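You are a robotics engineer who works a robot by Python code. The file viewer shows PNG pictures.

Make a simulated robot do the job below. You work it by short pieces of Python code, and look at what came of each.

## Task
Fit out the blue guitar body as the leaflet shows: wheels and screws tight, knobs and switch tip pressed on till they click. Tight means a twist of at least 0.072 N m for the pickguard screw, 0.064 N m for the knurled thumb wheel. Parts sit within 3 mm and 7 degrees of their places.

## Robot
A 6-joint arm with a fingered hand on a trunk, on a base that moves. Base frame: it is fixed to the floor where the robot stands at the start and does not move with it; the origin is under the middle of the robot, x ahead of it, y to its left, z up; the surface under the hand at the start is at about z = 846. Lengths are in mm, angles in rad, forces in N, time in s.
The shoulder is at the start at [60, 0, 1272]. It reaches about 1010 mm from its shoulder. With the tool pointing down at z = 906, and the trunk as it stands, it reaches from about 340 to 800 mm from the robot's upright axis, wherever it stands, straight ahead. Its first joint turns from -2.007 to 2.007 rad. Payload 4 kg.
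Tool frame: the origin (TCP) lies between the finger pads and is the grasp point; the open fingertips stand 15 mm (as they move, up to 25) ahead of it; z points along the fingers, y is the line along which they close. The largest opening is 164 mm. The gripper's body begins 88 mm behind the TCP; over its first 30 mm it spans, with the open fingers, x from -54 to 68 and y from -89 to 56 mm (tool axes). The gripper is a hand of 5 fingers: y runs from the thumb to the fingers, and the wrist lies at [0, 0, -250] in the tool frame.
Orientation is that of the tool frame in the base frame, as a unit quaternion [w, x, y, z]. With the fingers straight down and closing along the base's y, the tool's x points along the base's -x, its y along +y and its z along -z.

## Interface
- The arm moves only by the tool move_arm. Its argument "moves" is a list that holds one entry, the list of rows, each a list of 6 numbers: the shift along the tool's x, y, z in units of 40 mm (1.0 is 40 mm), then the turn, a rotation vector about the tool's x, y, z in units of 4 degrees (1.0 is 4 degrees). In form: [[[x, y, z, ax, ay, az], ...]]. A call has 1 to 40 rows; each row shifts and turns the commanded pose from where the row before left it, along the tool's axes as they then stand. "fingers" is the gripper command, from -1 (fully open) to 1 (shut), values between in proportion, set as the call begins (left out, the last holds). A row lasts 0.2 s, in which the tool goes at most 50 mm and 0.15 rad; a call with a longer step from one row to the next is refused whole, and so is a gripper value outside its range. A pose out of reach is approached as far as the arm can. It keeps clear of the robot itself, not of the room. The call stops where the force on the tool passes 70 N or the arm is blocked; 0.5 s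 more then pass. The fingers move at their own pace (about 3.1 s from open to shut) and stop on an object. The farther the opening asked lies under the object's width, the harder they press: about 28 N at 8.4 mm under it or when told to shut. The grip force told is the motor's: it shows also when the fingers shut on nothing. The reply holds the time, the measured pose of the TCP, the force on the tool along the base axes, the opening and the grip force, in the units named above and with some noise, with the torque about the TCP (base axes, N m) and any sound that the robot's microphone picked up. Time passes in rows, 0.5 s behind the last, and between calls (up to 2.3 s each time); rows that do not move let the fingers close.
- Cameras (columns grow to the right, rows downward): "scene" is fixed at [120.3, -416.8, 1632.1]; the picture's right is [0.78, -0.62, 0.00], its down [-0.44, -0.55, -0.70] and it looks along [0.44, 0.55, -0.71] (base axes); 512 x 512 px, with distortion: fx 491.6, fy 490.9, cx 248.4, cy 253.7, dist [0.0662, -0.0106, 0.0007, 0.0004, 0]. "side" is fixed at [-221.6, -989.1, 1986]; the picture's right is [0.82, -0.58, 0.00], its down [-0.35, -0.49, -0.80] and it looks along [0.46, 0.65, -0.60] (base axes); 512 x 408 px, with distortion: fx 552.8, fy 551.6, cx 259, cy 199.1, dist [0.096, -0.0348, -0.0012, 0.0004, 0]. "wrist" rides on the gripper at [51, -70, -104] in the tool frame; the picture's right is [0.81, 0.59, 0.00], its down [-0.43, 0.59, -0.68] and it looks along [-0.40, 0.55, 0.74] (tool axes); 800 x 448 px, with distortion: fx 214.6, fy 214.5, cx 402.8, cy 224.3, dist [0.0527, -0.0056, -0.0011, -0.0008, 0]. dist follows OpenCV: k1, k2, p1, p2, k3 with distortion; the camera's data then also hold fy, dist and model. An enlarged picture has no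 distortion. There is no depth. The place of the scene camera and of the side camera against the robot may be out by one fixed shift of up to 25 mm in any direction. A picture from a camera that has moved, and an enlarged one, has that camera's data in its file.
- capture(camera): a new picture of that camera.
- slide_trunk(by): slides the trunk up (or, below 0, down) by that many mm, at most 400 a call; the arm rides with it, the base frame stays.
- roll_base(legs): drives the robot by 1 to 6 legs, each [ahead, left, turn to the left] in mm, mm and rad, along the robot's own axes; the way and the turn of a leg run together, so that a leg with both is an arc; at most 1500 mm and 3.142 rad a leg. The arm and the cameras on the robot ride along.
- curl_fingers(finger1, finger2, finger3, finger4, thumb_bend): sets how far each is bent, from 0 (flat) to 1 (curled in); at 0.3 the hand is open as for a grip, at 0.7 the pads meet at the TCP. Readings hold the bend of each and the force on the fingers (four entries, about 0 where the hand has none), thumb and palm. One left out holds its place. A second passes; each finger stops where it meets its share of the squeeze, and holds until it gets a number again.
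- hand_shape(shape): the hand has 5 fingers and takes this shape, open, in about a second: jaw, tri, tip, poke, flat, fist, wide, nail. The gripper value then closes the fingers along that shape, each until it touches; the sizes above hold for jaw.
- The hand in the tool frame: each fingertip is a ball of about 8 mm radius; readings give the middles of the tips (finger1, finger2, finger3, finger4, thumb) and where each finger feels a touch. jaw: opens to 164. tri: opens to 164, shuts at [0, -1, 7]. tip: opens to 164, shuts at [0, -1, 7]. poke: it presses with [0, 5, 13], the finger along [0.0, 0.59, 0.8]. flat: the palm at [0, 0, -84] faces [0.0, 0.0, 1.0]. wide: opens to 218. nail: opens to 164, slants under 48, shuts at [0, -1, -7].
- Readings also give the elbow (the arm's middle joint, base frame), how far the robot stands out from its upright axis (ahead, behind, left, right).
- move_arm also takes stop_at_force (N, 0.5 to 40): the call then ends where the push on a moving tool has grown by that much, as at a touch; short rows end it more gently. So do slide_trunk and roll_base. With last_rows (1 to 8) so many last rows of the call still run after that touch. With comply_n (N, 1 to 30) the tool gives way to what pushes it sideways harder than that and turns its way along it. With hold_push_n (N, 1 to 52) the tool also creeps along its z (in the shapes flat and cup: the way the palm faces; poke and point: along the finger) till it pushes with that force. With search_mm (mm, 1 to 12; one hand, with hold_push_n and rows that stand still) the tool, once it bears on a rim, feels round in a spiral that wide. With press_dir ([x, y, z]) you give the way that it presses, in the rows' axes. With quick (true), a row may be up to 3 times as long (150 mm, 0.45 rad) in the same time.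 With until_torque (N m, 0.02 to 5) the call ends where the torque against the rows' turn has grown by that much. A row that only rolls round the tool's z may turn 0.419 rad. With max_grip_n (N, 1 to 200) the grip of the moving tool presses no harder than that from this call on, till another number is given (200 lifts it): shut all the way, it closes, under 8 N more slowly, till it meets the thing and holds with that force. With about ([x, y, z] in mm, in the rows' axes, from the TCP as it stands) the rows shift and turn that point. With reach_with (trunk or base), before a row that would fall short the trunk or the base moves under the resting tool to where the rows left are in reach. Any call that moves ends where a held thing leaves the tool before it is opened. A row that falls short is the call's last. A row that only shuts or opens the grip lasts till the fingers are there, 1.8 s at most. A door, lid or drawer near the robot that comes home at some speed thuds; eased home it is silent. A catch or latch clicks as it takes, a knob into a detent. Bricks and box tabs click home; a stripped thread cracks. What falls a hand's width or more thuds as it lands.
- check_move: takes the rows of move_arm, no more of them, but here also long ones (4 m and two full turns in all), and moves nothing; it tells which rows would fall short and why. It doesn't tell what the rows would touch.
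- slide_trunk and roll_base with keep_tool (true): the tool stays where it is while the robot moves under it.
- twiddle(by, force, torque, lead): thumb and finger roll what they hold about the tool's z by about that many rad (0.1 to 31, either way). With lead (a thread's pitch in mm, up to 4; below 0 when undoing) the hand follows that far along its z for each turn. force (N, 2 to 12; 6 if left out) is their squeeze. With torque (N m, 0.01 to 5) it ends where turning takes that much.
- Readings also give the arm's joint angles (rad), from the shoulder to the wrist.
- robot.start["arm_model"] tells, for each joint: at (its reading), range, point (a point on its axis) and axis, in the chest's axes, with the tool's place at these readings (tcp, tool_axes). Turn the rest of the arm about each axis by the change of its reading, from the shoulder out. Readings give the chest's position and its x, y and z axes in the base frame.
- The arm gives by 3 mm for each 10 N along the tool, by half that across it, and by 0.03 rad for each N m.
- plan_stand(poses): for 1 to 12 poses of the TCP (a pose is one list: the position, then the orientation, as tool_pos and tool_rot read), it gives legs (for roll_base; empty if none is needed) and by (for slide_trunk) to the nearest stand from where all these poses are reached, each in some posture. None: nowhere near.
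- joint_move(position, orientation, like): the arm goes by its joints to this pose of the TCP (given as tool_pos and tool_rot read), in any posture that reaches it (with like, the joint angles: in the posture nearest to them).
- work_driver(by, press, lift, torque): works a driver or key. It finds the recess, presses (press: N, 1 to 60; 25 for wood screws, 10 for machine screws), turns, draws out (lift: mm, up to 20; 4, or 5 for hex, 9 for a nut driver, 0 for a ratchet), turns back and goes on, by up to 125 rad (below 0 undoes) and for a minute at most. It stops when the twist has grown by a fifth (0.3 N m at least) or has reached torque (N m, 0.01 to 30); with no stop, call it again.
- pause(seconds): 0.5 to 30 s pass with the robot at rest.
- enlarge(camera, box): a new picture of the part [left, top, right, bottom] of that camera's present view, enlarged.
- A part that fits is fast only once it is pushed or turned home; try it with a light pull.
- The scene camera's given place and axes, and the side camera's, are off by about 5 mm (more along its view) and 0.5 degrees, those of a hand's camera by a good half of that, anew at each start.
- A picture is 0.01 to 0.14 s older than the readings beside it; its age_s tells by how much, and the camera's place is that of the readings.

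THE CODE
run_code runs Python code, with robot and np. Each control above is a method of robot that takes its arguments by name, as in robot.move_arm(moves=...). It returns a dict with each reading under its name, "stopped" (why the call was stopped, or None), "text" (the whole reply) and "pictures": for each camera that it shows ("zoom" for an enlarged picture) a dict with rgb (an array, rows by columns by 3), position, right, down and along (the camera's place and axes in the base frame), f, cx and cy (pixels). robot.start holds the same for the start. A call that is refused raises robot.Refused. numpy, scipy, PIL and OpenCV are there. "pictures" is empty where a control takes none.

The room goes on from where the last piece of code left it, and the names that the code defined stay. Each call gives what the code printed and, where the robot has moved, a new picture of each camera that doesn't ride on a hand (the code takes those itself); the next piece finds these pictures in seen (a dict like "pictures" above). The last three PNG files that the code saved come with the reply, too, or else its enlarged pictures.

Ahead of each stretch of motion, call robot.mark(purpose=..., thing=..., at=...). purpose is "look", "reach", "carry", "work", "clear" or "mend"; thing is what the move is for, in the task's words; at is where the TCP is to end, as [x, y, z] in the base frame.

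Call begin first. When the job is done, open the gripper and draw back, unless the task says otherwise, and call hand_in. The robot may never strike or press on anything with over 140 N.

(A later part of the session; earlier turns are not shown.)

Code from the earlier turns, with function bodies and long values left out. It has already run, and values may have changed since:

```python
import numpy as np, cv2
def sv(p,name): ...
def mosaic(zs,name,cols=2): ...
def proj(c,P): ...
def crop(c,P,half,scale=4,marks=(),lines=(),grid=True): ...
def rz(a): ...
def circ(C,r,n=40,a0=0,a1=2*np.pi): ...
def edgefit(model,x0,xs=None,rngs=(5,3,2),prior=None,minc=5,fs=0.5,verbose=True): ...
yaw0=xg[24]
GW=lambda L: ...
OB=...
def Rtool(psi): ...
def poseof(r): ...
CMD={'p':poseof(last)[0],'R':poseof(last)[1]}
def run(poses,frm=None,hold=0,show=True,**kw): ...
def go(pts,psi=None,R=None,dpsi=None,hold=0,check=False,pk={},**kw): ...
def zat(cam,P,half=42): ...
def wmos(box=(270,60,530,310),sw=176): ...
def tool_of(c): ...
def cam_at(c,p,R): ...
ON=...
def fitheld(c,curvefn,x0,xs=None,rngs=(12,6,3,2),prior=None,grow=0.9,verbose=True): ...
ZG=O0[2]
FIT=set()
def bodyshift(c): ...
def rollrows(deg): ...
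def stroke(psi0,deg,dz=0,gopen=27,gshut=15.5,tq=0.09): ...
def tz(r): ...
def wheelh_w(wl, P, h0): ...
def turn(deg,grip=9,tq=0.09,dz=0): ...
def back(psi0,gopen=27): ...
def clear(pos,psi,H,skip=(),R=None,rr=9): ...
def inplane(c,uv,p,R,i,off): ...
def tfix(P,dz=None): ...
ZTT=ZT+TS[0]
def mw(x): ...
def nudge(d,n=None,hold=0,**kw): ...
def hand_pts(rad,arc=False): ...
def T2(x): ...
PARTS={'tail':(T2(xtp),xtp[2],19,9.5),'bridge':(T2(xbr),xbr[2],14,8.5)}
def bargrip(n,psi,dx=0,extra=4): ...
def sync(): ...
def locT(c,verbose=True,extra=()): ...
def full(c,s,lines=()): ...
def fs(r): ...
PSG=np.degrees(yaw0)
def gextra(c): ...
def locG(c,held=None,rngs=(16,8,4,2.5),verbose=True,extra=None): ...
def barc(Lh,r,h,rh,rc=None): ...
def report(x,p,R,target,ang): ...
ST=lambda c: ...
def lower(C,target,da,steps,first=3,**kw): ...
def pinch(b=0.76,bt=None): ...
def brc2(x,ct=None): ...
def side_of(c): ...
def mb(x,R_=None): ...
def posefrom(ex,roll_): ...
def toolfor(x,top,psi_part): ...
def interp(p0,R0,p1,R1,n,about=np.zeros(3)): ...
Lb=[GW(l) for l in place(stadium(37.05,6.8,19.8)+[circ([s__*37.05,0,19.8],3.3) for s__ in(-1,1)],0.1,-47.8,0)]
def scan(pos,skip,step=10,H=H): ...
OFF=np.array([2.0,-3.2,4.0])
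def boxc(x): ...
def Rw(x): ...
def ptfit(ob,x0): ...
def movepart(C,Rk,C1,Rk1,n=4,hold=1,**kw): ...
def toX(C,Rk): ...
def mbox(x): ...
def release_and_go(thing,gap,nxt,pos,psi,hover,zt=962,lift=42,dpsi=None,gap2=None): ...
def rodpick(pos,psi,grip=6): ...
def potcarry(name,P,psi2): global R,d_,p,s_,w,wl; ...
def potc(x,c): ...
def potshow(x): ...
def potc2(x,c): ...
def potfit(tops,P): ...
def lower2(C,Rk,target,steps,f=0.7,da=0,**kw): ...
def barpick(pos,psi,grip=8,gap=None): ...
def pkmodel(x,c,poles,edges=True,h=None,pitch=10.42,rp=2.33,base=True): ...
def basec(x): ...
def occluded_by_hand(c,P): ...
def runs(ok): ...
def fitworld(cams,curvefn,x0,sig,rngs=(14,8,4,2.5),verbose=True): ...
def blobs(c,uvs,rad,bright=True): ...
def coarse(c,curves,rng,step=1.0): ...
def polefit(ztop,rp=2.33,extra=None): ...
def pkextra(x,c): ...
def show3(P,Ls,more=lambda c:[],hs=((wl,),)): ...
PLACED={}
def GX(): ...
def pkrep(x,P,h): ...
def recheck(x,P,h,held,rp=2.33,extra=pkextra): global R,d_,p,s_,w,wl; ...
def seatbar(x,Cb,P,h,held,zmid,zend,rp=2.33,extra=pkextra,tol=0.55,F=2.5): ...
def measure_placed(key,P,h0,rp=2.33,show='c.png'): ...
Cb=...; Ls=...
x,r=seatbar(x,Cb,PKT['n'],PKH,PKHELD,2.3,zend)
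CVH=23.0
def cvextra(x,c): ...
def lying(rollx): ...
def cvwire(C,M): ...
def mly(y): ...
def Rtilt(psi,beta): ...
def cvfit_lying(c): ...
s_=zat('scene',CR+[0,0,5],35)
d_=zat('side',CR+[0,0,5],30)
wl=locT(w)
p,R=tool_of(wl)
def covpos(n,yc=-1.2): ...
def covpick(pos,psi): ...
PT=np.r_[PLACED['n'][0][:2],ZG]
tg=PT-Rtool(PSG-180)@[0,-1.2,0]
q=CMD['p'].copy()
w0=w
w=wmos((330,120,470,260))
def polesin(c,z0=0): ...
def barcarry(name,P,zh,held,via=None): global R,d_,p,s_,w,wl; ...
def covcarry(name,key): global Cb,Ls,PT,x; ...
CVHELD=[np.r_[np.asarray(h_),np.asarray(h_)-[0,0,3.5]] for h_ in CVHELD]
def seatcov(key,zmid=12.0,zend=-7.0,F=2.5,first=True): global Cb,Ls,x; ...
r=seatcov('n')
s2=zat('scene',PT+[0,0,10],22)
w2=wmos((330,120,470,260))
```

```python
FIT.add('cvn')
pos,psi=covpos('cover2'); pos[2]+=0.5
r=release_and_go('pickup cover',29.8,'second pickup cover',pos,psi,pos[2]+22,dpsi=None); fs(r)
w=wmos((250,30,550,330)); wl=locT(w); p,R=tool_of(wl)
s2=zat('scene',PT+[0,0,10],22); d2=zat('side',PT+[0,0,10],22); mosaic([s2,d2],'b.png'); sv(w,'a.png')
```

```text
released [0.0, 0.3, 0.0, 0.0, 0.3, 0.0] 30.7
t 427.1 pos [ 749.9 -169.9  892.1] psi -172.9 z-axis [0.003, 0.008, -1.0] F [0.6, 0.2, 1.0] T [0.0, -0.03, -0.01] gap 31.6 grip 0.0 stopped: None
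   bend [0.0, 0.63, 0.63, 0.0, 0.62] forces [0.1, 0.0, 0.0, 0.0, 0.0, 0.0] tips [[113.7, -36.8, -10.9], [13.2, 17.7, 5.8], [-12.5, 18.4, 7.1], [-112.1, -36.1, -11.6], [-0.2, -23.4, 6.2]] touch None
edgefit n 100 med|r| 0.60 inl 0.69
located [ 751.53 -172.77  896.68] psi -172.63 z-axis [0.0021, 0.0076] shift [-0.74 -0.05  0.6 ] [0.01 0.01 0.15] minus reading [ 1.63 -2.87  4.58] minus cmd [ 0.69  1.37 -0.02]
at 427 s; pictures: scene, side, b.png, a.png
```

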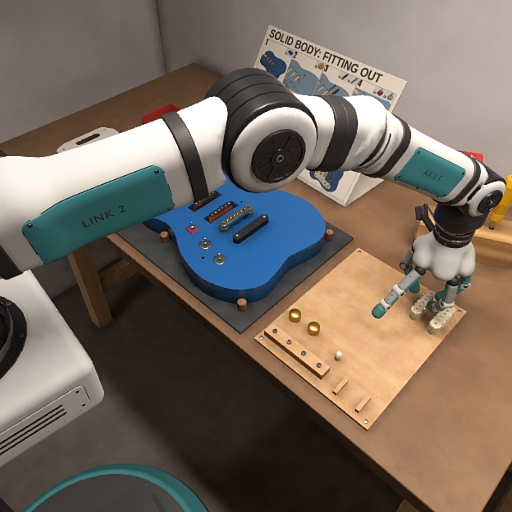

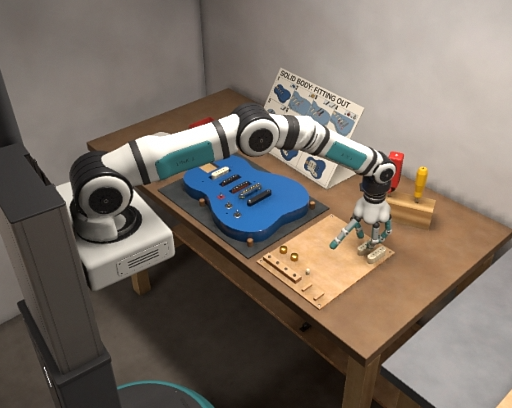

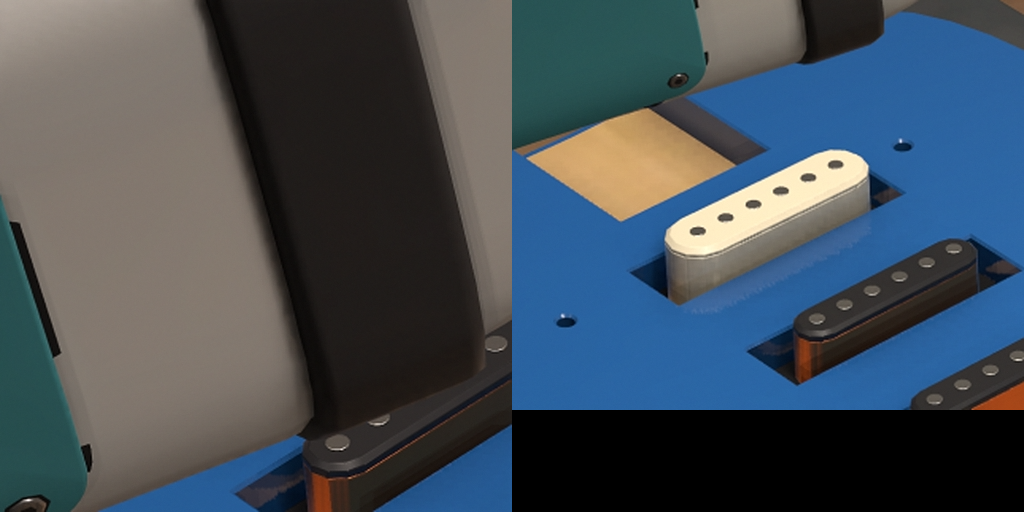

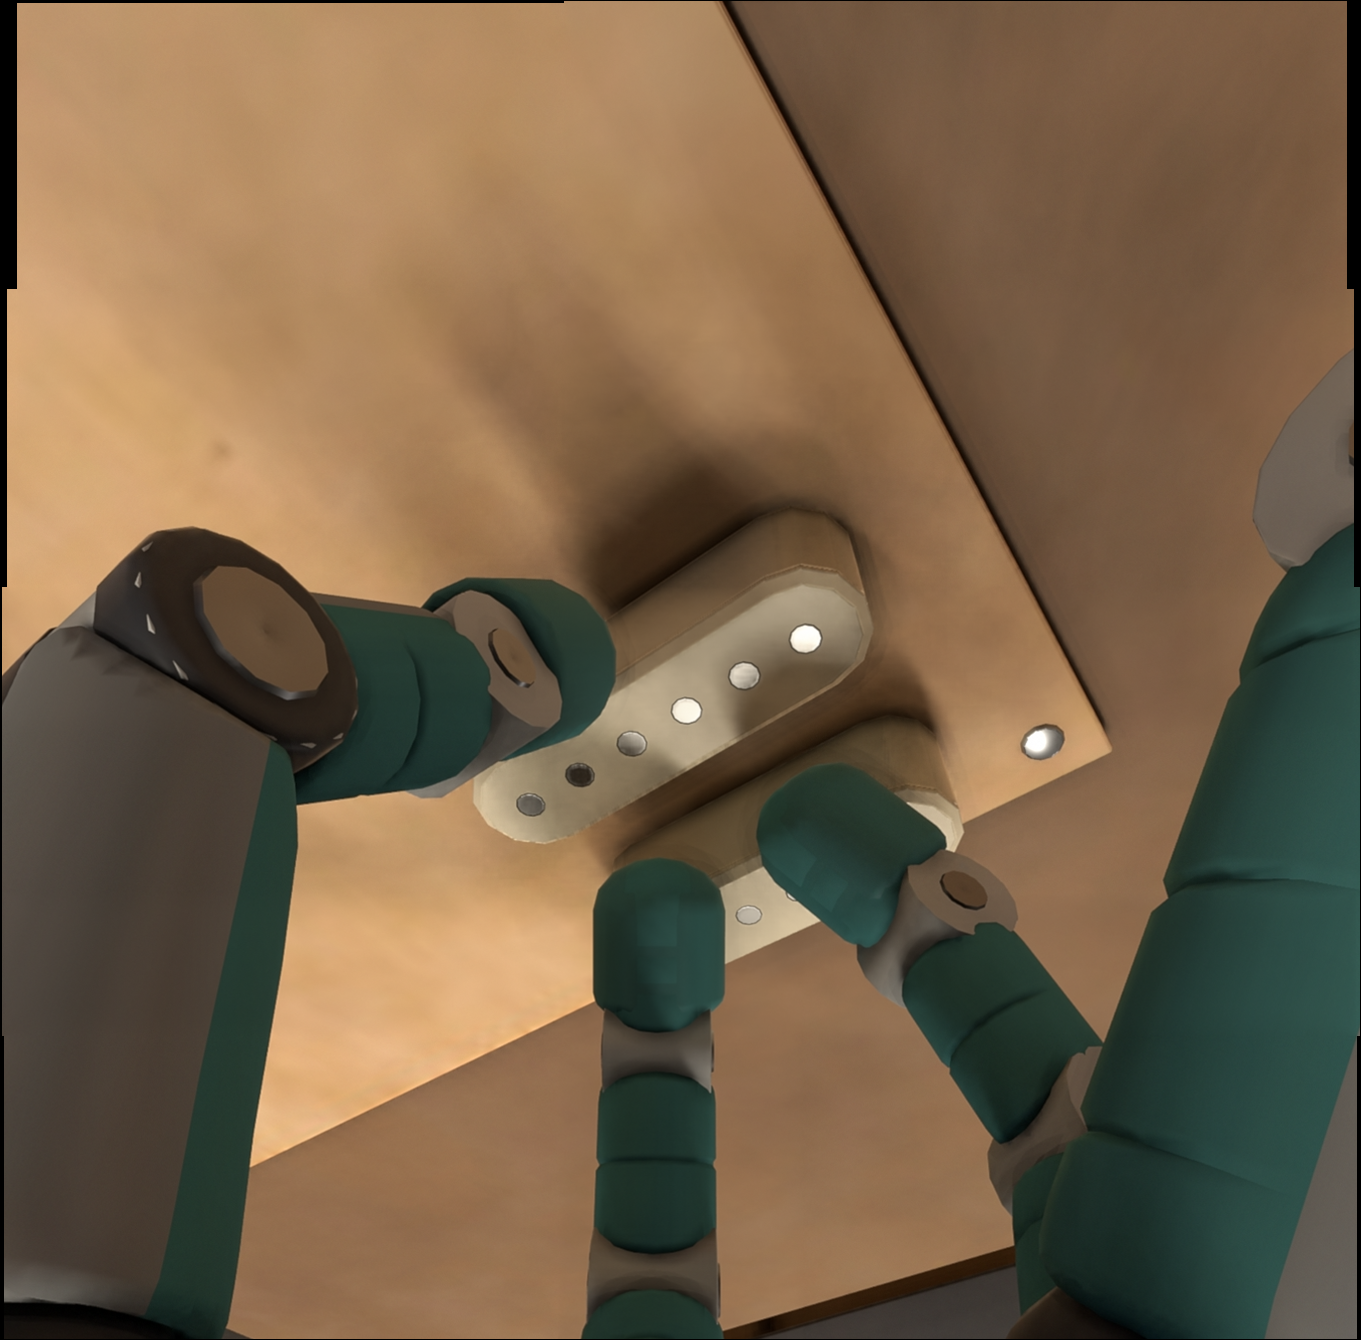

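```python
def height1(c,key,h0,rp=2.26):
    xp=PLACED[key][0]; best=[]
    x0=np.r_[xp[:2],ZG+h0,0,0,xp[5]]
    f=lambda x:[(c,l) for l in pkmodel(x,c,range(6),rp=rp)]
    sh=coarse(c,pkmodel(x0,c,range(6),rp=rp),14); x1=x0.copy(); k=(proj(c,x0[:3]+[0,0,1])-proj(c,x0[:3])); x1[2]+=sh@k/(k@k)
    x=edgefit(f,x1,xs=[1,1,1,.02,.02,.02],rngs=(4,3,2),prior=lambda x:np.r_[(x[:2]-x0[:2])/0.1,x[3]/0.01,x[4]/0.02]); print(key,'top %.2f'%(x[2]-ZG),(x[:3]-x0[:3])@rz(yaw0),np.degrees(x[3:5]),np.degrees(x[5]-yaw0)); return x
xcn=height1(d2,'n',11.5); height1(d2,'m',9.5,2.33)
def covmeas(n):
    c,a,_,_=PARTS[n]; x0=np.r_[c,ZTT+23,0,0,a]
    x,Ls=fitworld([wl],lambda x,c:pkmodel(x,c,range(6),rp=2.26),x0,np.array([2,2,0.05,.002,.002,.03]),rngs=(8,4,2.5))
    print(n,x[:3],np.degrees(x[5]),'in tool',R.T@(x[:3]-p)); PARTS[n]=(x[:2].copy(),x[5],20,20)
print(PARTS['cover2'],PARTS['cover3']); covmeas('cover2')
```

```text
edgefit n 84 med|r| 0.19 inl 1.00
n top 12.74 [ 0.14 -0.1   1.24] [-0.06  0.02] -0.32605195518959673
edgefit n 84 med|r| 0.30 inl 1.00
m top 9.64 [ 0.15 -0.12  0.14] [ 0.2  -0.14] 0.28909854672569374
(array([ 750.7 , -172.94]), np.float64(0.11923560299634113), 20, 20) (array([ 749.85, -215.12]), np.float64(0.10019200794775926), 20, 20)
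edgefit n 84 med|r| 0.57 inl 0.60
cover2 [ 750.51 -173.23  874.2 ] 7.123876269622929 in tool [-1.13  0.49 22.47]
at 427 s; pictures: none, as the robot has not moved
```

```python
PLACED['n0']=PLACED['n']; PK0={k:PLACED[k] for k in 'bmn'}; del PLACED['n0']; PLACED['n']=(xcn,2.26)
pos,psi=covpos('cover2',yc=-0.7); pos[2]+=0.5
robot.mark(purpose='reach',thing='second pickup cover',at=list(pos))
CMD['p'],CMD['R']=p.copy(),R.copy()
r=go([pos+[0,0,14],pos],psi,stop_at_force=2.5,pk=dict(v=6,blend=4,vend=2.5)); fs(r)
if not r['stopped']:
    r=run([],hold=4,fingers=1,max_grip_n=9); fs(r)
w=wmos((250,30,550,330)); sv(w,'a.png'); print(polesin(w))
```

```text
t 428.3 pos [ 749.3 -170.6  870.5] psi -172.9 z-axis [0.0, -0.006, -1.0] F [-0.4, -0.1, -0.7] T [0.01, 0.04, -0.01] gap 31.6 grip 0.0 stopped: None
   bend [0.0, 0.63, 0.63, 0.0, 0.62] forces [0.0, 0.0, 0.0, 0.0, 0.1, 0.0] tips [[113.7, -36.8, -10.9], [13.2, 17.7, 5.8], [-12.5, 18.4, 7.1], [-112.1, -36.1, -11.6], [-0.2, -23.4, 6.2]] touch None
t 430.0 pos [ 751.  -170.6  870.5] psi -172.9 z-axis [0.002, -0.008, -1.0] F [-0.8, 0.3, 0.3] T [0.03, 0.02, -0.01] gap 21.5 grip 9.1 stopped: None
   bend [0.18, 0.66, 0.66, 0.18, 0.65] forces [0.0, 4.0, 4.2, 0.0, 8.3, 0.1] tips [[99.5, -31.6, 0.6], [10.2, 14.3, 6.7], [-8.8, 13.4, 6.1], [-98.9, -32.7, 0.1], [0.0, -17.8, 5.9]] touch [None, [9.6, 8.1, 6.3], [-9.3, 7.5, 5.6], None, [0.0, -12.1, 6.3]]
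edgefit n 69 med|r| 0.73 inl 0.65
[-0.97 -1.41 -0.17  0.01]
at 430 s; pictures: scene, side, a.png
```

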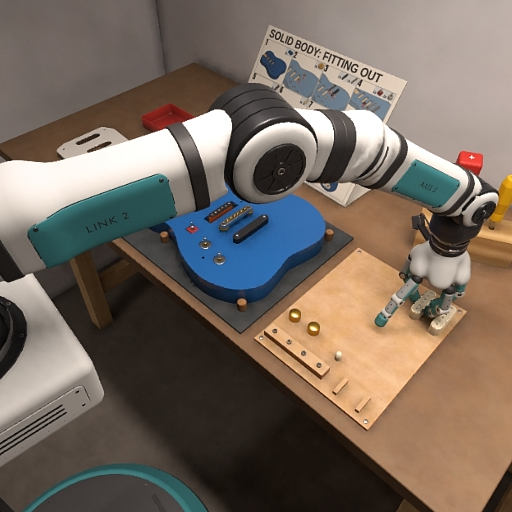

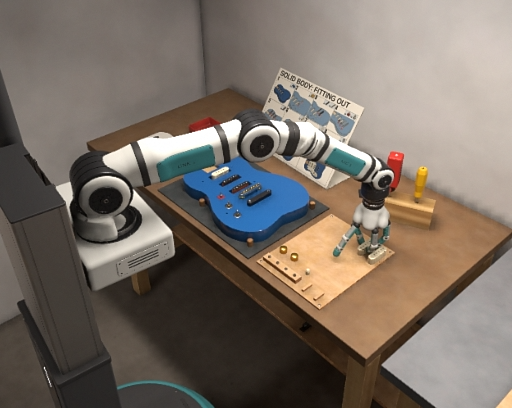

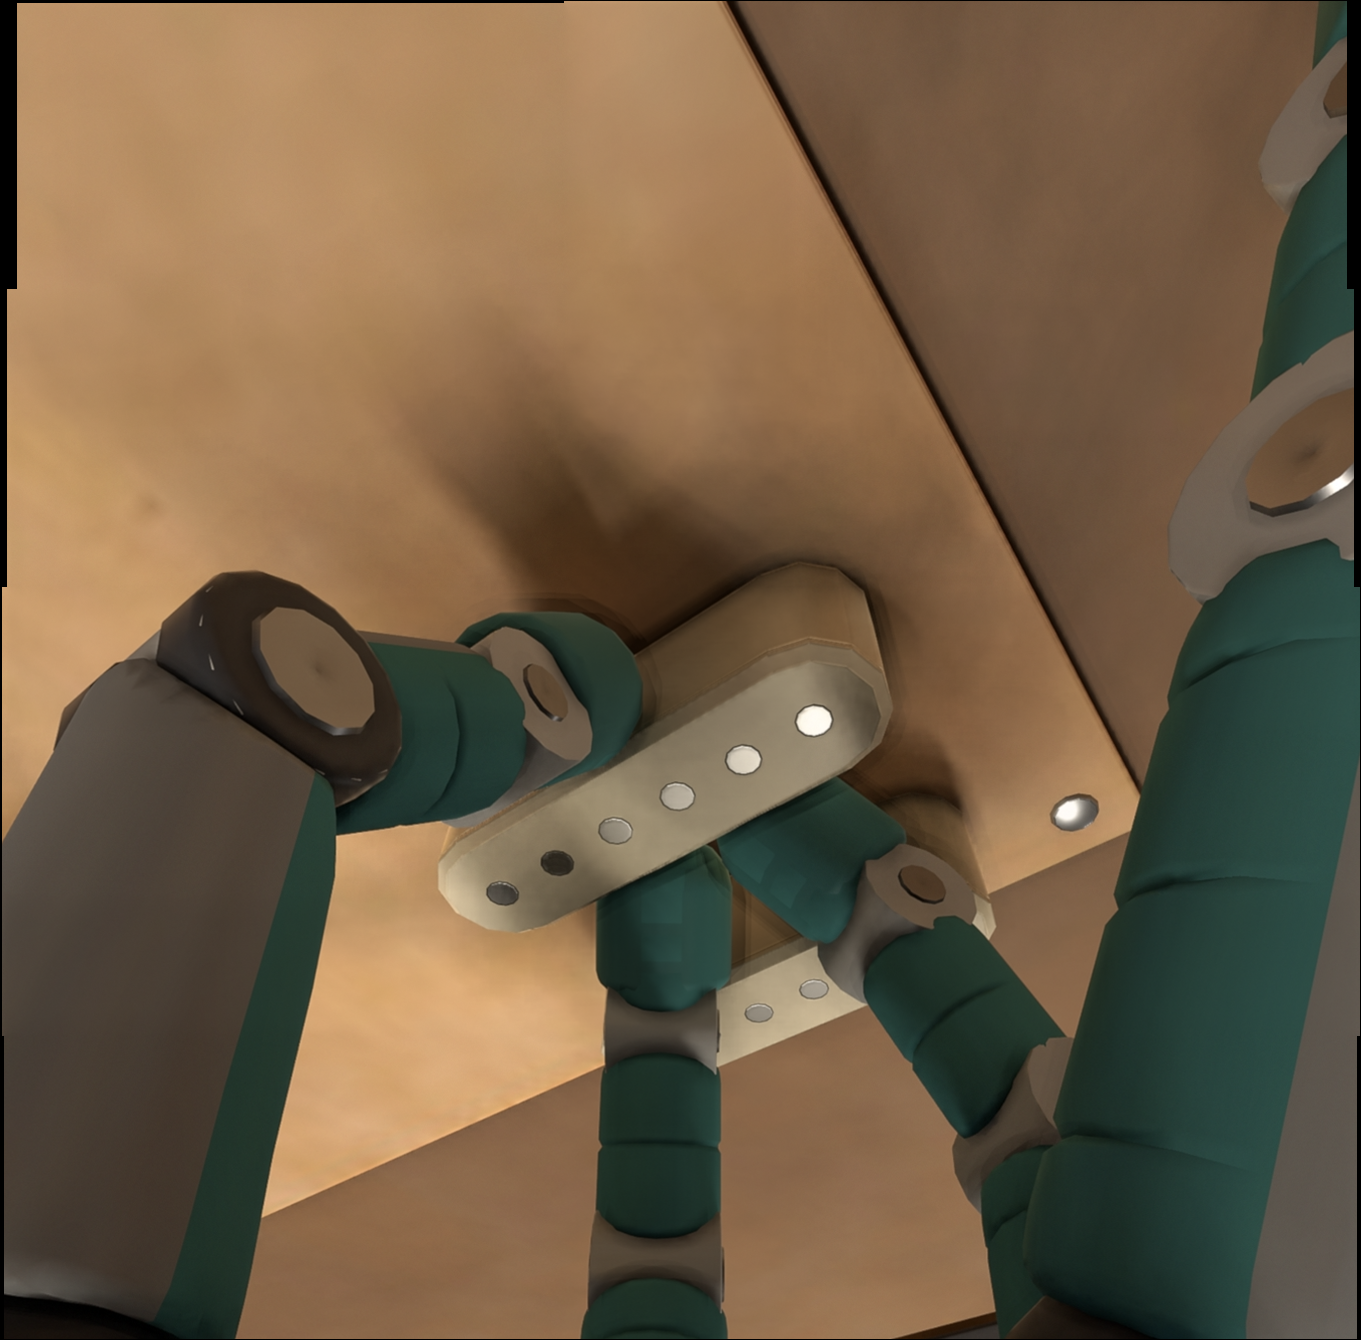

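```python
ON.discard('cover2'); OB.pop('cover2',None)
def GX(skip=()):
    L=[l+[0,0,0.4] for l in Lb[:4]]
    for k,(x,rp) in PLACED.items():
        if k not in skip: L+=pkmodel(x,None,range(6),rp=rp)
    return L
covcarry('second pickup cover','m')
```

```text
t 435.6 pos [588.8 316.5 927.4] psi -173.3 z-axis [-0.004, -0.004, -1.0] F [0.5, -0.8, 0.3] T [-0.02, 0.03, -0.02] gap 21.3 grip 9.0 stopped: None
   bend [0.28, 0.66, 0.66, 0.27, 0.65] forces [0.1, 4.9, 4.8, 0.0, 9.5, 0.1] tips [[88.8, -29.8, 5.1], [9.7, 12.8, 5.4], [-9.9, 12.7, 5.9], [-88.9, -29.1, 5.1], [0.0, -17.8, 5.9]] touch [None, [9.2, 7.9, 6.3], [-10.2, 6.8, 6.7], None, [0.1, -11.9, 6.3]]
[0.08, -0.17, -0.15]
edgefit n 111 med|r| 0.82 inl 0.61
located [592.1  314.4  931.52] psi -173.43 z-axis [-0.0034, -0.0047] shift [1.38 0.56 0.07] [-0.02 -0.01 -0.1 ] minus reading [ 3.3  -2.1   4.12] minus cmd [ 4.71  1.31 -3.26]
edgefit n 205 med|r| 0.38 inl 0.83
top [590.77 316.44 931.6 ] in tool [-1.09 -2.18 -0.08] tilt [-0.62 -1.36] yaw err -1.06 bottom err (u,v,h) [ 4.28  1.6  14.83]
at 436 s; pictures: scene, side, a.png
```

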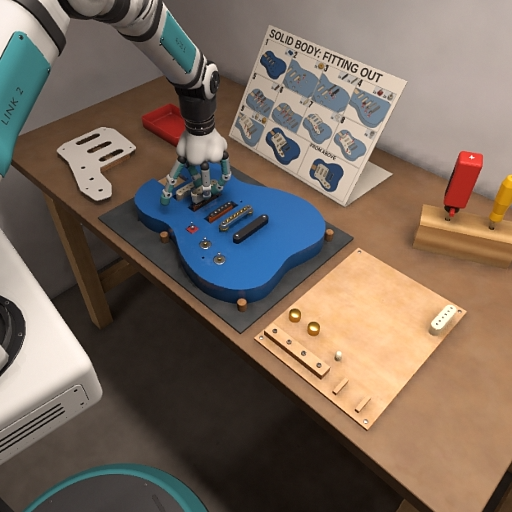

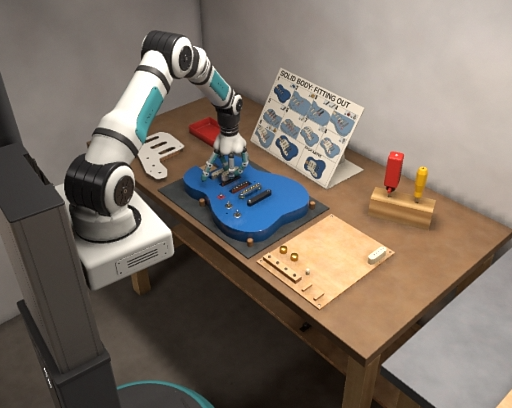

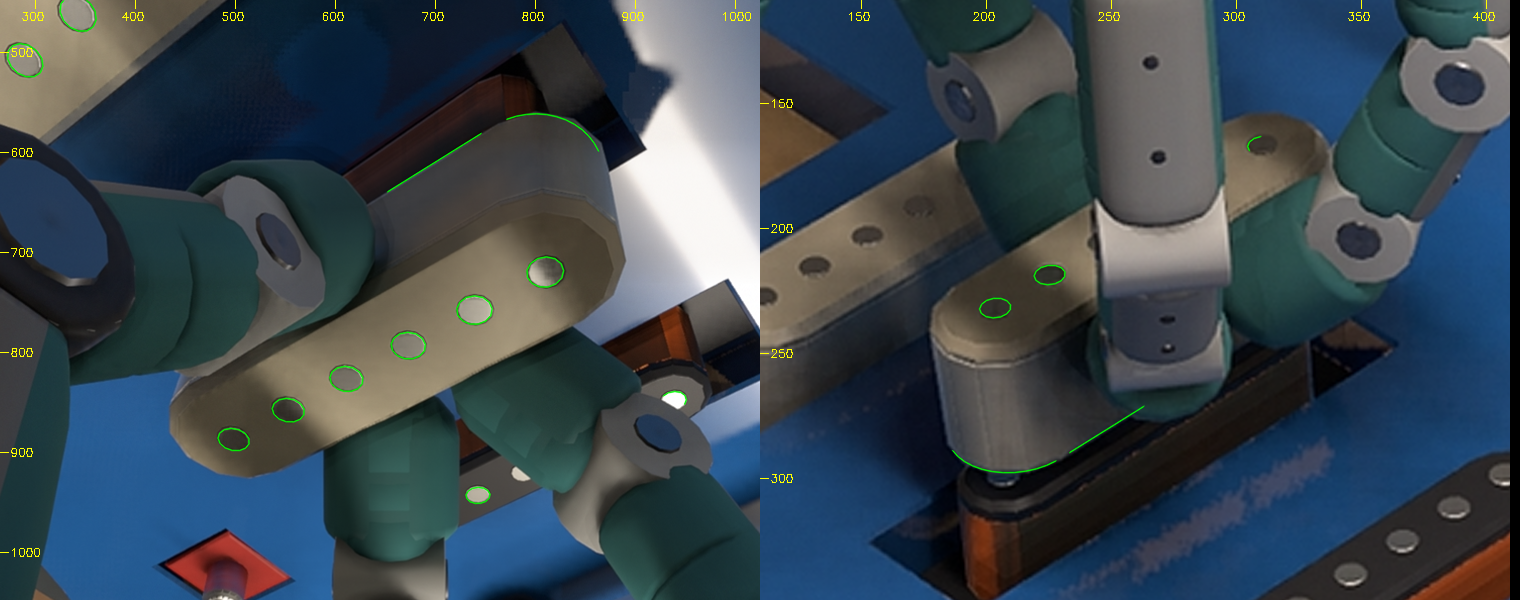

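```python
robot.mark(purpose='carry',thing='second pickup cover',at=[*PT[:2],ZG+16.5])
r=seatcov('m',zend=-6.3)
s2=zat('scene',PT+[0,0,10],22); w2=wmos((330,120,470,260)); mosaic([s2,w2],'b.png')
```

```text
t 436.5 pos [585.4 314.6 924.9] psi -171.9 z-axis [-0.018, 0.005, -1.0] F [-0.3, 0.3, -0.2] T [-0.03, -0.04, 0.01] gap 21.3 grip 9.1 stopped: None
edgefit n 125 med|r| 0.81 inl 0.58
located [588.24 312.14 929.23] psi -171.96 z-axis [-0.0182, 0.0046] shift [1.45 0.38 0.75] [-0.02 -0.02 -0.1 ] minus reading [ 2.84 -2.46  4.33] minus cmd [-0.3   0.02  0.58]
edgefit n 208 med|r| 0.37 inl 0.83
top [586.91 314.08 929.31] in tool [-1.04 -2.11 -0.04] tilt [ 0.07 -0.36] yaw err 0.29 bottom err (u,v,h) [-0.21  0.06 12.53]
t 439.0 pos [584.4 313.9 905.2] psi -171.9 z-axis [-0.018, 0.005, -1.0] F [0.3, -0.4, 0.3] T [-0.03, 0.01, -0.01] gap 21.3 grip 8.9 stopped: None
   bend [0.28, 0.66, 0.66, 0.27, 0.65] forces [0.1, 4.5, 5.0, 0.1, 9.1, 0.0] tips [[88.8, -29.8, 5.1], [9.8, 13.6, 5.8], [-9.9, 12.7, 5.9], [-88.9, -29.1, 5.1], [0.0, -17.8, 5.9]] touch [None, [9.8, 8.9, 6.9], [-9.5, 8.3, 6.4], None, [-0.3, -12.0, 6.1]]
went down 20.034106175294255 of 18.834712297664897
at 439 s; pictures: scene, side, a.png, b.png
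```

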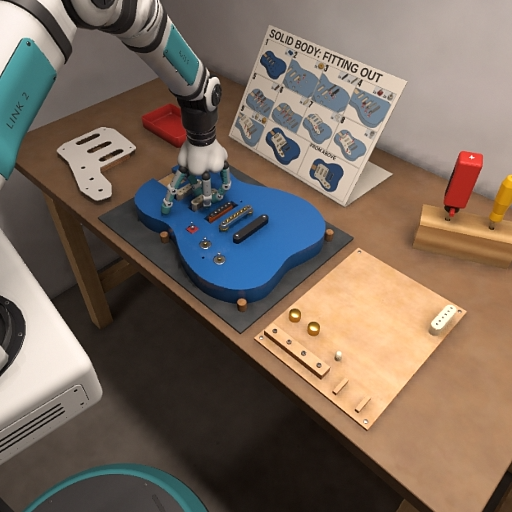

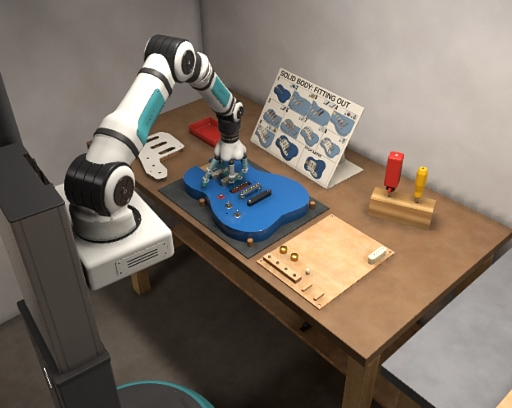

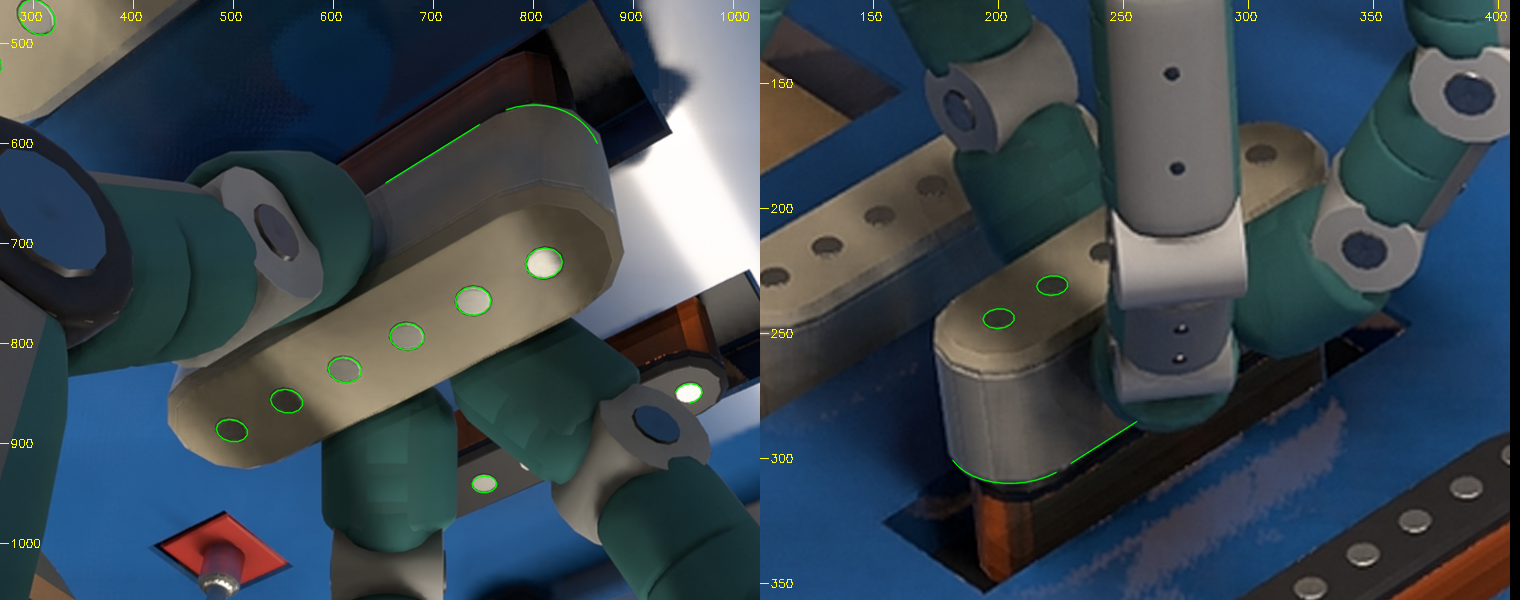

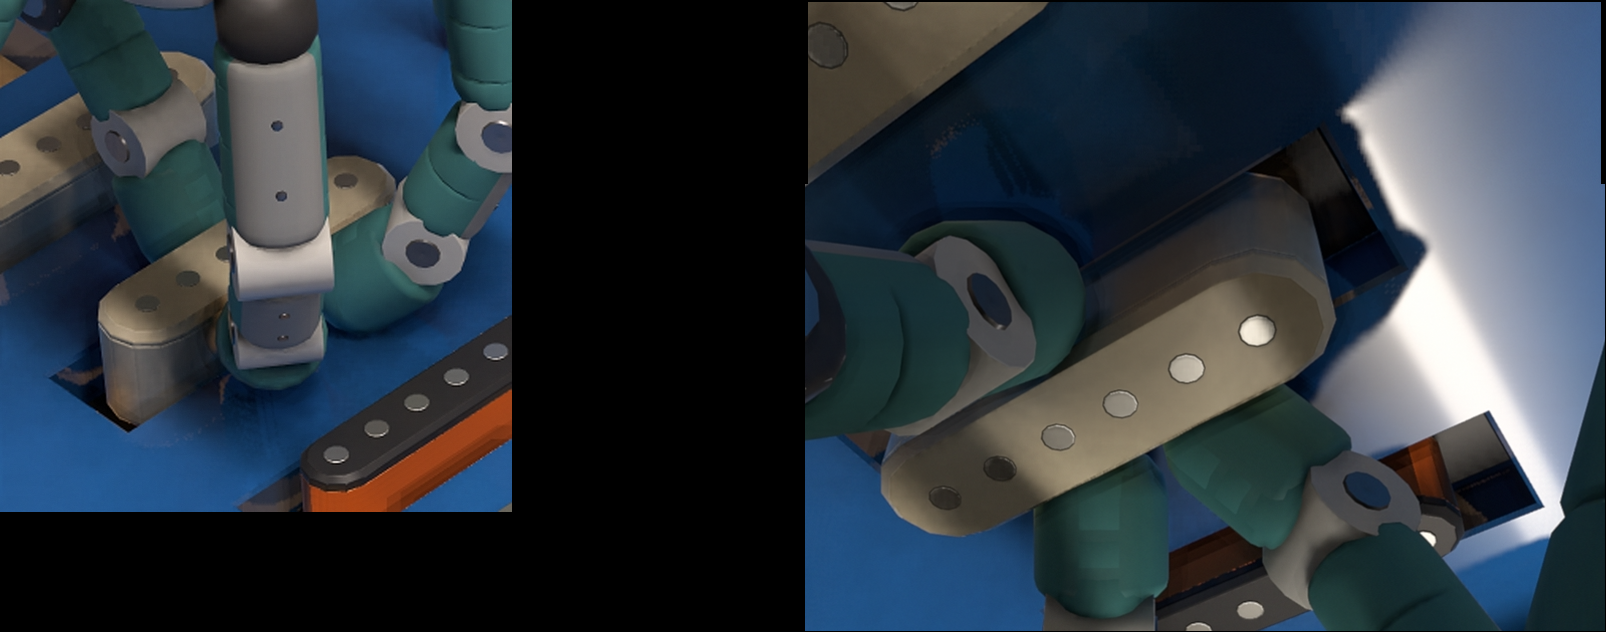

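```python
pos,psi=covpos('cover3'); 
r=release_and_go('second pickup cover',33,'third pickup cover',pos,psi,pos[2]+24); fs(r)
w=wmos((250,30,550,330)); wl=locT(w); p,R=tool_of(wl)
d2=zat('side',PT+[0,0,10],22); xcm=height1(d2,'m',12.5); covmeas('cover3'); mosaic([d2,crop(wl,np.r_[PARTS['cover3'][0],ZTT+23],(300,250),1,lines=pkmodel(np.r_[PARTS['cover3'][0],ZTT+23,0,0,PARTS['cover3'][1]],wl,range(6),rp=2.26))],'a.png')
```

```text
released [0.0, 0.1, 0.1, 0.0, 0.1, 0.0] 33.4
t 444.8 pos [ 752.7 -211.3  896.2] psi -173.7 z-axis [-0.002, -0.002, -1.0] F [0.5, -0.3, -0.1] T [-0.01, -0.03, 0.01] gap 33.9 grip 0.1 stopped: None
   bend [0.0, 0.63, 0.62, 0.0, 0.62] forces [0.0, 0.0, 0.0, 0.1, 0.0, 0.1] tips [[112.8, -36.3, -11.1], [13.8, 19.1, 6.0], [-14.4, 19.8, 6.2], [-113.7, -37.2, -10.4], [-0.2, -24.2, 6.0]] touch None
edgefit n 84 med|r| 1.02 inl 0.50
located [ 752.86 -212.66  900.41] psi -174.13 z-axis [-0.0027, -0.002] shift [-1.84  1.57  0.16] [-0.    0.   -0.42] minus reading [ 0.16 -1.36  4.21] minus cmd [2.89 3.66 2.21]
edgefit n 84 med|r| 0.51 inl 0.88
m top 12.58 [-0.24  0.19  0.08] [-0.08  0.31] 0.11134715734596302
edgefit n 84 med|r| 0.75 inl 0.62
cover3 [ 749.64 -215.48  874.2 ] 6.08276877226911 in tool [-3.42  2.43 26.23]
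at 445 s; pictures: scene, side, a.png
```

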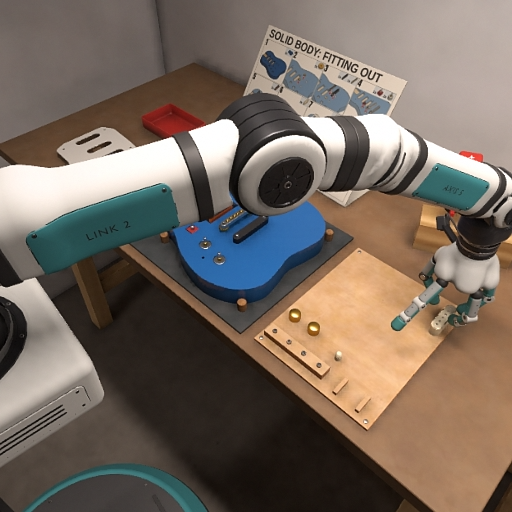

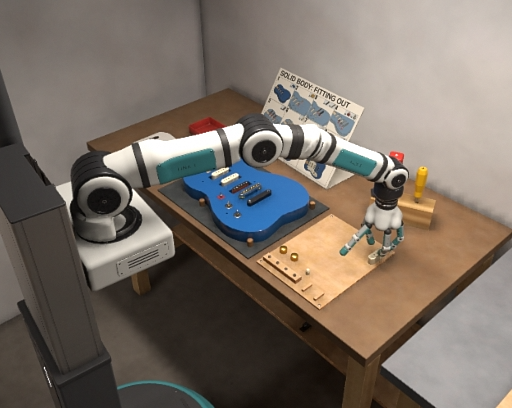

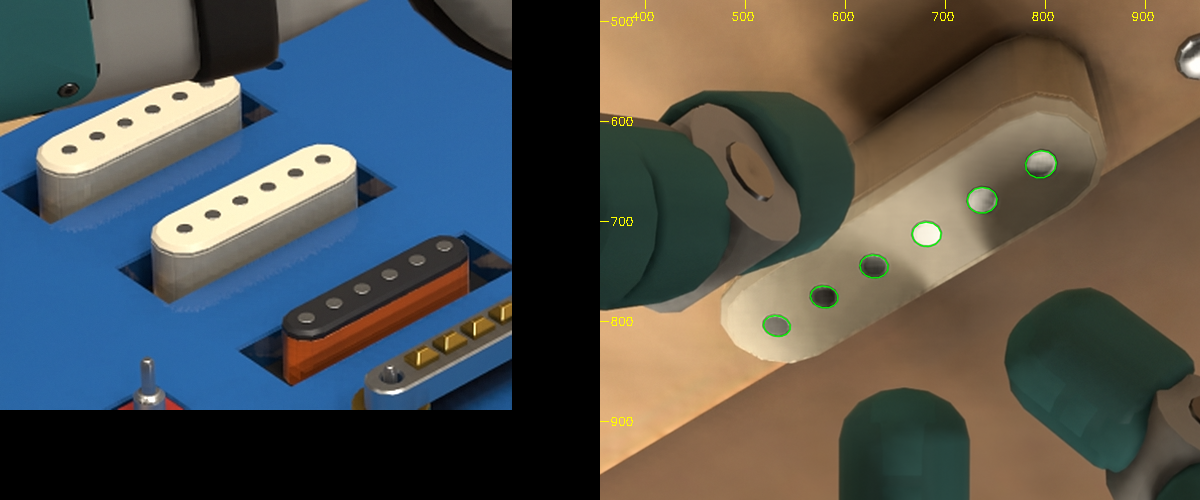

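```python
PLACED['m']=(xcm,2.26)
pos,psi=covpos('cover3',yc=-1.4); pos[2]+=0.3
robot.mark(purpose='reach',thing='third pickup cover',at=list(pos))
CMD['p']=p.copy()
r=go([pos+[0,0,15],pos],psi,stop_at_force=2.5,pk=dict(v=7,blend=4,vend=2.5)); fs(r)
assert not r['stopped']
r=run([],hold=4,fingers=1,max_grip_n=9); fs(r)
w=wmos((330,120,470,260)); xi=polesin(w); print(xi); assert abs(xi[2])<1.5 and r['finger_force']>7
ON.discard('cover3'); OB.pop('cover3',None); sync()
def covcarry(name,key,zh=43):
    global x,Ls,Cb,PT
    PT=np.r_[PLACED[key][0][:2],ZG]; barcarry(name,PT,ZG+zh,CVHELD)
    x,Ls=polefit(0.5,rp=2.26,extra=cvextra); Cb=pkrep(x,PT,CVH); show3(x[:3]-[0,0,14],Ls,lambda c:wl['V'] if c is wl else [])
def barcarry(name,P,zh,held,via=None):
    global w,wl,p,R,s_,d_
    tg=P-Rtool(PSG-180)@[0,-1.0,0]; robot.mark(purpose='carry',thing=name,at=[*tg[:2],ZG+15]); q=CMD['p'].copy()
    r=go([[q[0],q[1],962],[tg[0]+2,tg[1]-6,968],[*tg[:2],zh]],PSG-180,hold=2,pk=dict(blend=32,turn=(0.15,0.85),acc=7,v=34)); fs(r); print(r.get('mean force'))
    if r['stopped']: raise Exception(r['stopped'])
    w=wmos((250,30,550,330)); wl=locG(w,held=held,extra=GX()); p,R=tool_of(wl); s_=zat('scene',P+[0,0,15]); d_=zat('side',P+[0,0,15])
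covcarry('third pickup cover','b')
```

```text
t 446.3 pos [ 747.7 -216.5  869.3] psi -173.7 z-axis [-0.002, -0.0, -1.0] F [-0.1, -0.1, 0.3] T [0.01, -0.03, 0.05] gap 33.9 grip 0.1 stopped: None
   bend [0.0, 0.63, 0.62, 0.0, 0.62] forces [0.1, 0.0, 0.0, 0.1, 0.0, 0.1] tips [[112.8, -36.3, -11.1], [13.8, 19.1, 6.0], [-14.4, 19.8, 6.2], [-113.7, -37.2, -10.4], [-0.2, -24.2, 6.0]] touch None
t 448.4 pos [ 747.7 -216.4  869.6] psi -173.7 z-axis [-0.002, -0.0, -1.0] F [0.5, -0.2, 1.0] T [0.0, -0.02, 0.01] gap 22.0 grip 9.5 stopped: None
   bend [0.2, 0.65, 0.65, 0.23, 0.65] forces [0.1, 3.6, 4.3, 0.0, 7.8, 0.0] tips [[96.6, -31.2, 2.2], [10.3, 15.0, 4.7], [-9.9, 14.2, 6.6], [-93.2, -31.1, 4.4], [-0.4, -16.5, 5.8]] touch [None, [10.6, 9.5, 4.7], [-10.3, 9.1, 6.4], None, [0.2, -11.3, 5.8]]
edgefit n 73 med|r| 0.77 inl 0.70
[ 0.29 -0.14 -0.71  0.02]
t 453.6 pos [590.6 263.6 931.3] psi -172.8 z-axis [-0.0, 0.002, -1.0] F [1.0, -0.4, -0.1] T [0.0, 0.05, 0.03] gap 21.0 grip 9.3 stopped: None
   bend [0.21, 0.65, 0.66, 0.27, 0.65] forces [0.1, 3.9, 4.9, 0.0, 8.7, 0.0] tips [[95.4, -31.3, 2.1], [11.6, 15.4, 6.4], [-10.5, 14.4, 6.1], [-89.2, -29.0, 6.0], [-0.4, -16.5, 5.8]] touch [None, [10.8, 8.9, 6.1], [-9.8, 9.3, 5.8], None, [0.5, -12.0, 5.4]]
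[0.18, 0.12, -0.4]
edgefit n 127 med|r| 0.95 inl 0.52
located [593.83 261.77 935.04] psi -172.95 z-axis [-0.0021, 0.0016] shift [ 1.12  0.12 -0.39] [-0.02  0.04 -0.21] minus reading [ 3.23 -1.83  3.74] minus cmd [ 0.75  1.83 -1.73]
edgefit n 218 med|r| 0.48 inl 0.85
top [594.85 263.24 936.41] in tool [ 1.19 -1.34 -1.37] tilt [-0.16  0.7 ] yaw err -0.64 bottom err (u,v,h) [ 1.86  2.04 19.64]
at 454 s; pictures: scene, side, a.png
```

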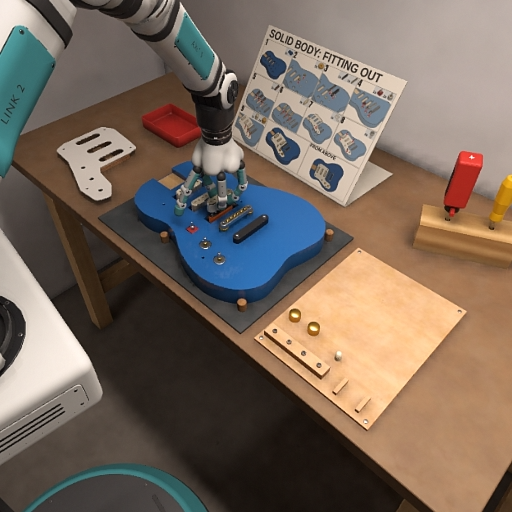

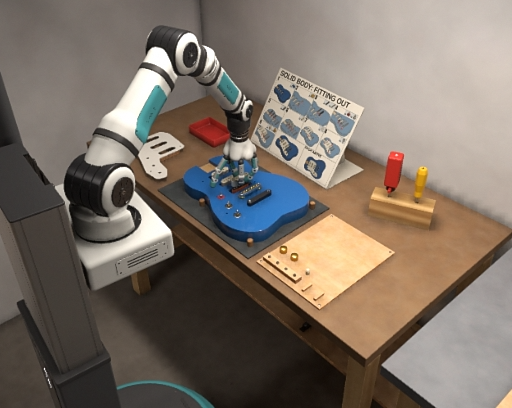

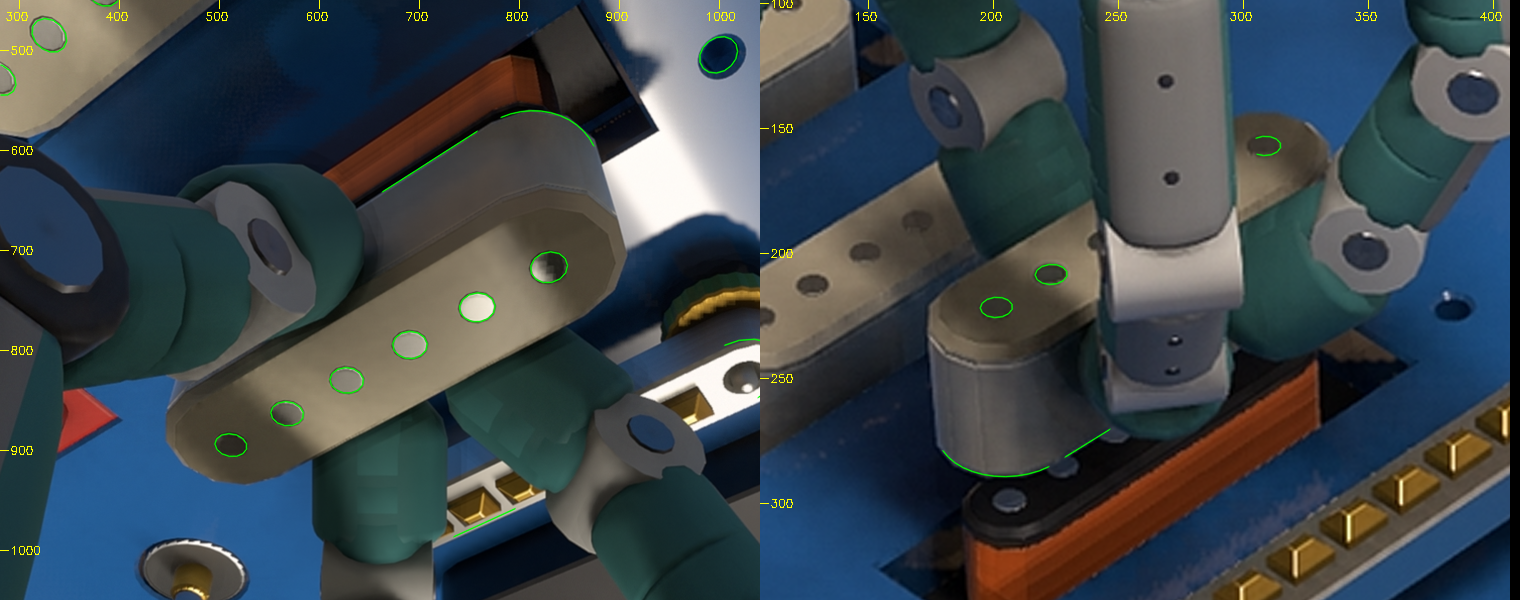

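```python
robot.mark(purpose='carry',thing='third pickup cover',at=[*PT[:2],ZG+16.5])
r=seatcov('b',zend=-5.2)
s2=zat('scene',PT+[0,0,10],22); w2=wmos((330,120,470,260)); mosaic([s2,w2],'b.png')
```

```text
t 455.3 pos [589.1 260.6 923.9] psi -172.3 z-axis [0.006, 0.002, -1.0] F [0.6, -0.9, 0.5] T [-0.02, 0.0, -0.02] gap 21.7 grip 8.8 stopped: None
edgefit n 120 med|r| 0.81 inl 0.65
located [592.57 258.12 927.64] psi -172.30 z-axis [0.0045, 0.0015] shift [ 1.2   0.42 -0.27] [-0.05  0.06 -0.02] minus reading [ 3.47 -2.48  3.74] minus cmd [ 0.54 -1.34  0.25]
edgefit n 213 med|r| 0.52 inl 0.79
top [593.3  259.23 928.71] in tool [ 0.88 -1.01 -1.06] tilt [0.53 0.47] yaw err 0.47 bottom err (u,v,h) [-0.03 -1.49 11.94]
t 457.6 pos [589.9 261.6 907.9] psi -172.8 z-axis [0.01, -0.005, -1.0] F [0.1, -0.6, -0.3] T [0.02, -0.02, -0.02] gap 21.6 grip 9.2 stopped: None
   bend [0.21, 0.66, 0.66, 0.27, 0.65] forces [0.0, 4.2, 4.7, 0.0, 8.5, 0.1] tips [[95.4, -31.3, 2.1], [10.5, 14.5, 5.3], [-11.3, 13.8, 6.3], [-89.2, -29.0, 6.0], [-0.4, -16.5, 5.8]] touch [None, [10.5, 8.5, 6.4], [-10.8, 8.4, 6.2], None, [1.0, -11.3, 5.9]]
went down 15.73877908506438 of 17.135347499530848
at 458 s; pictures: scene, side, a.png, b.png
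```

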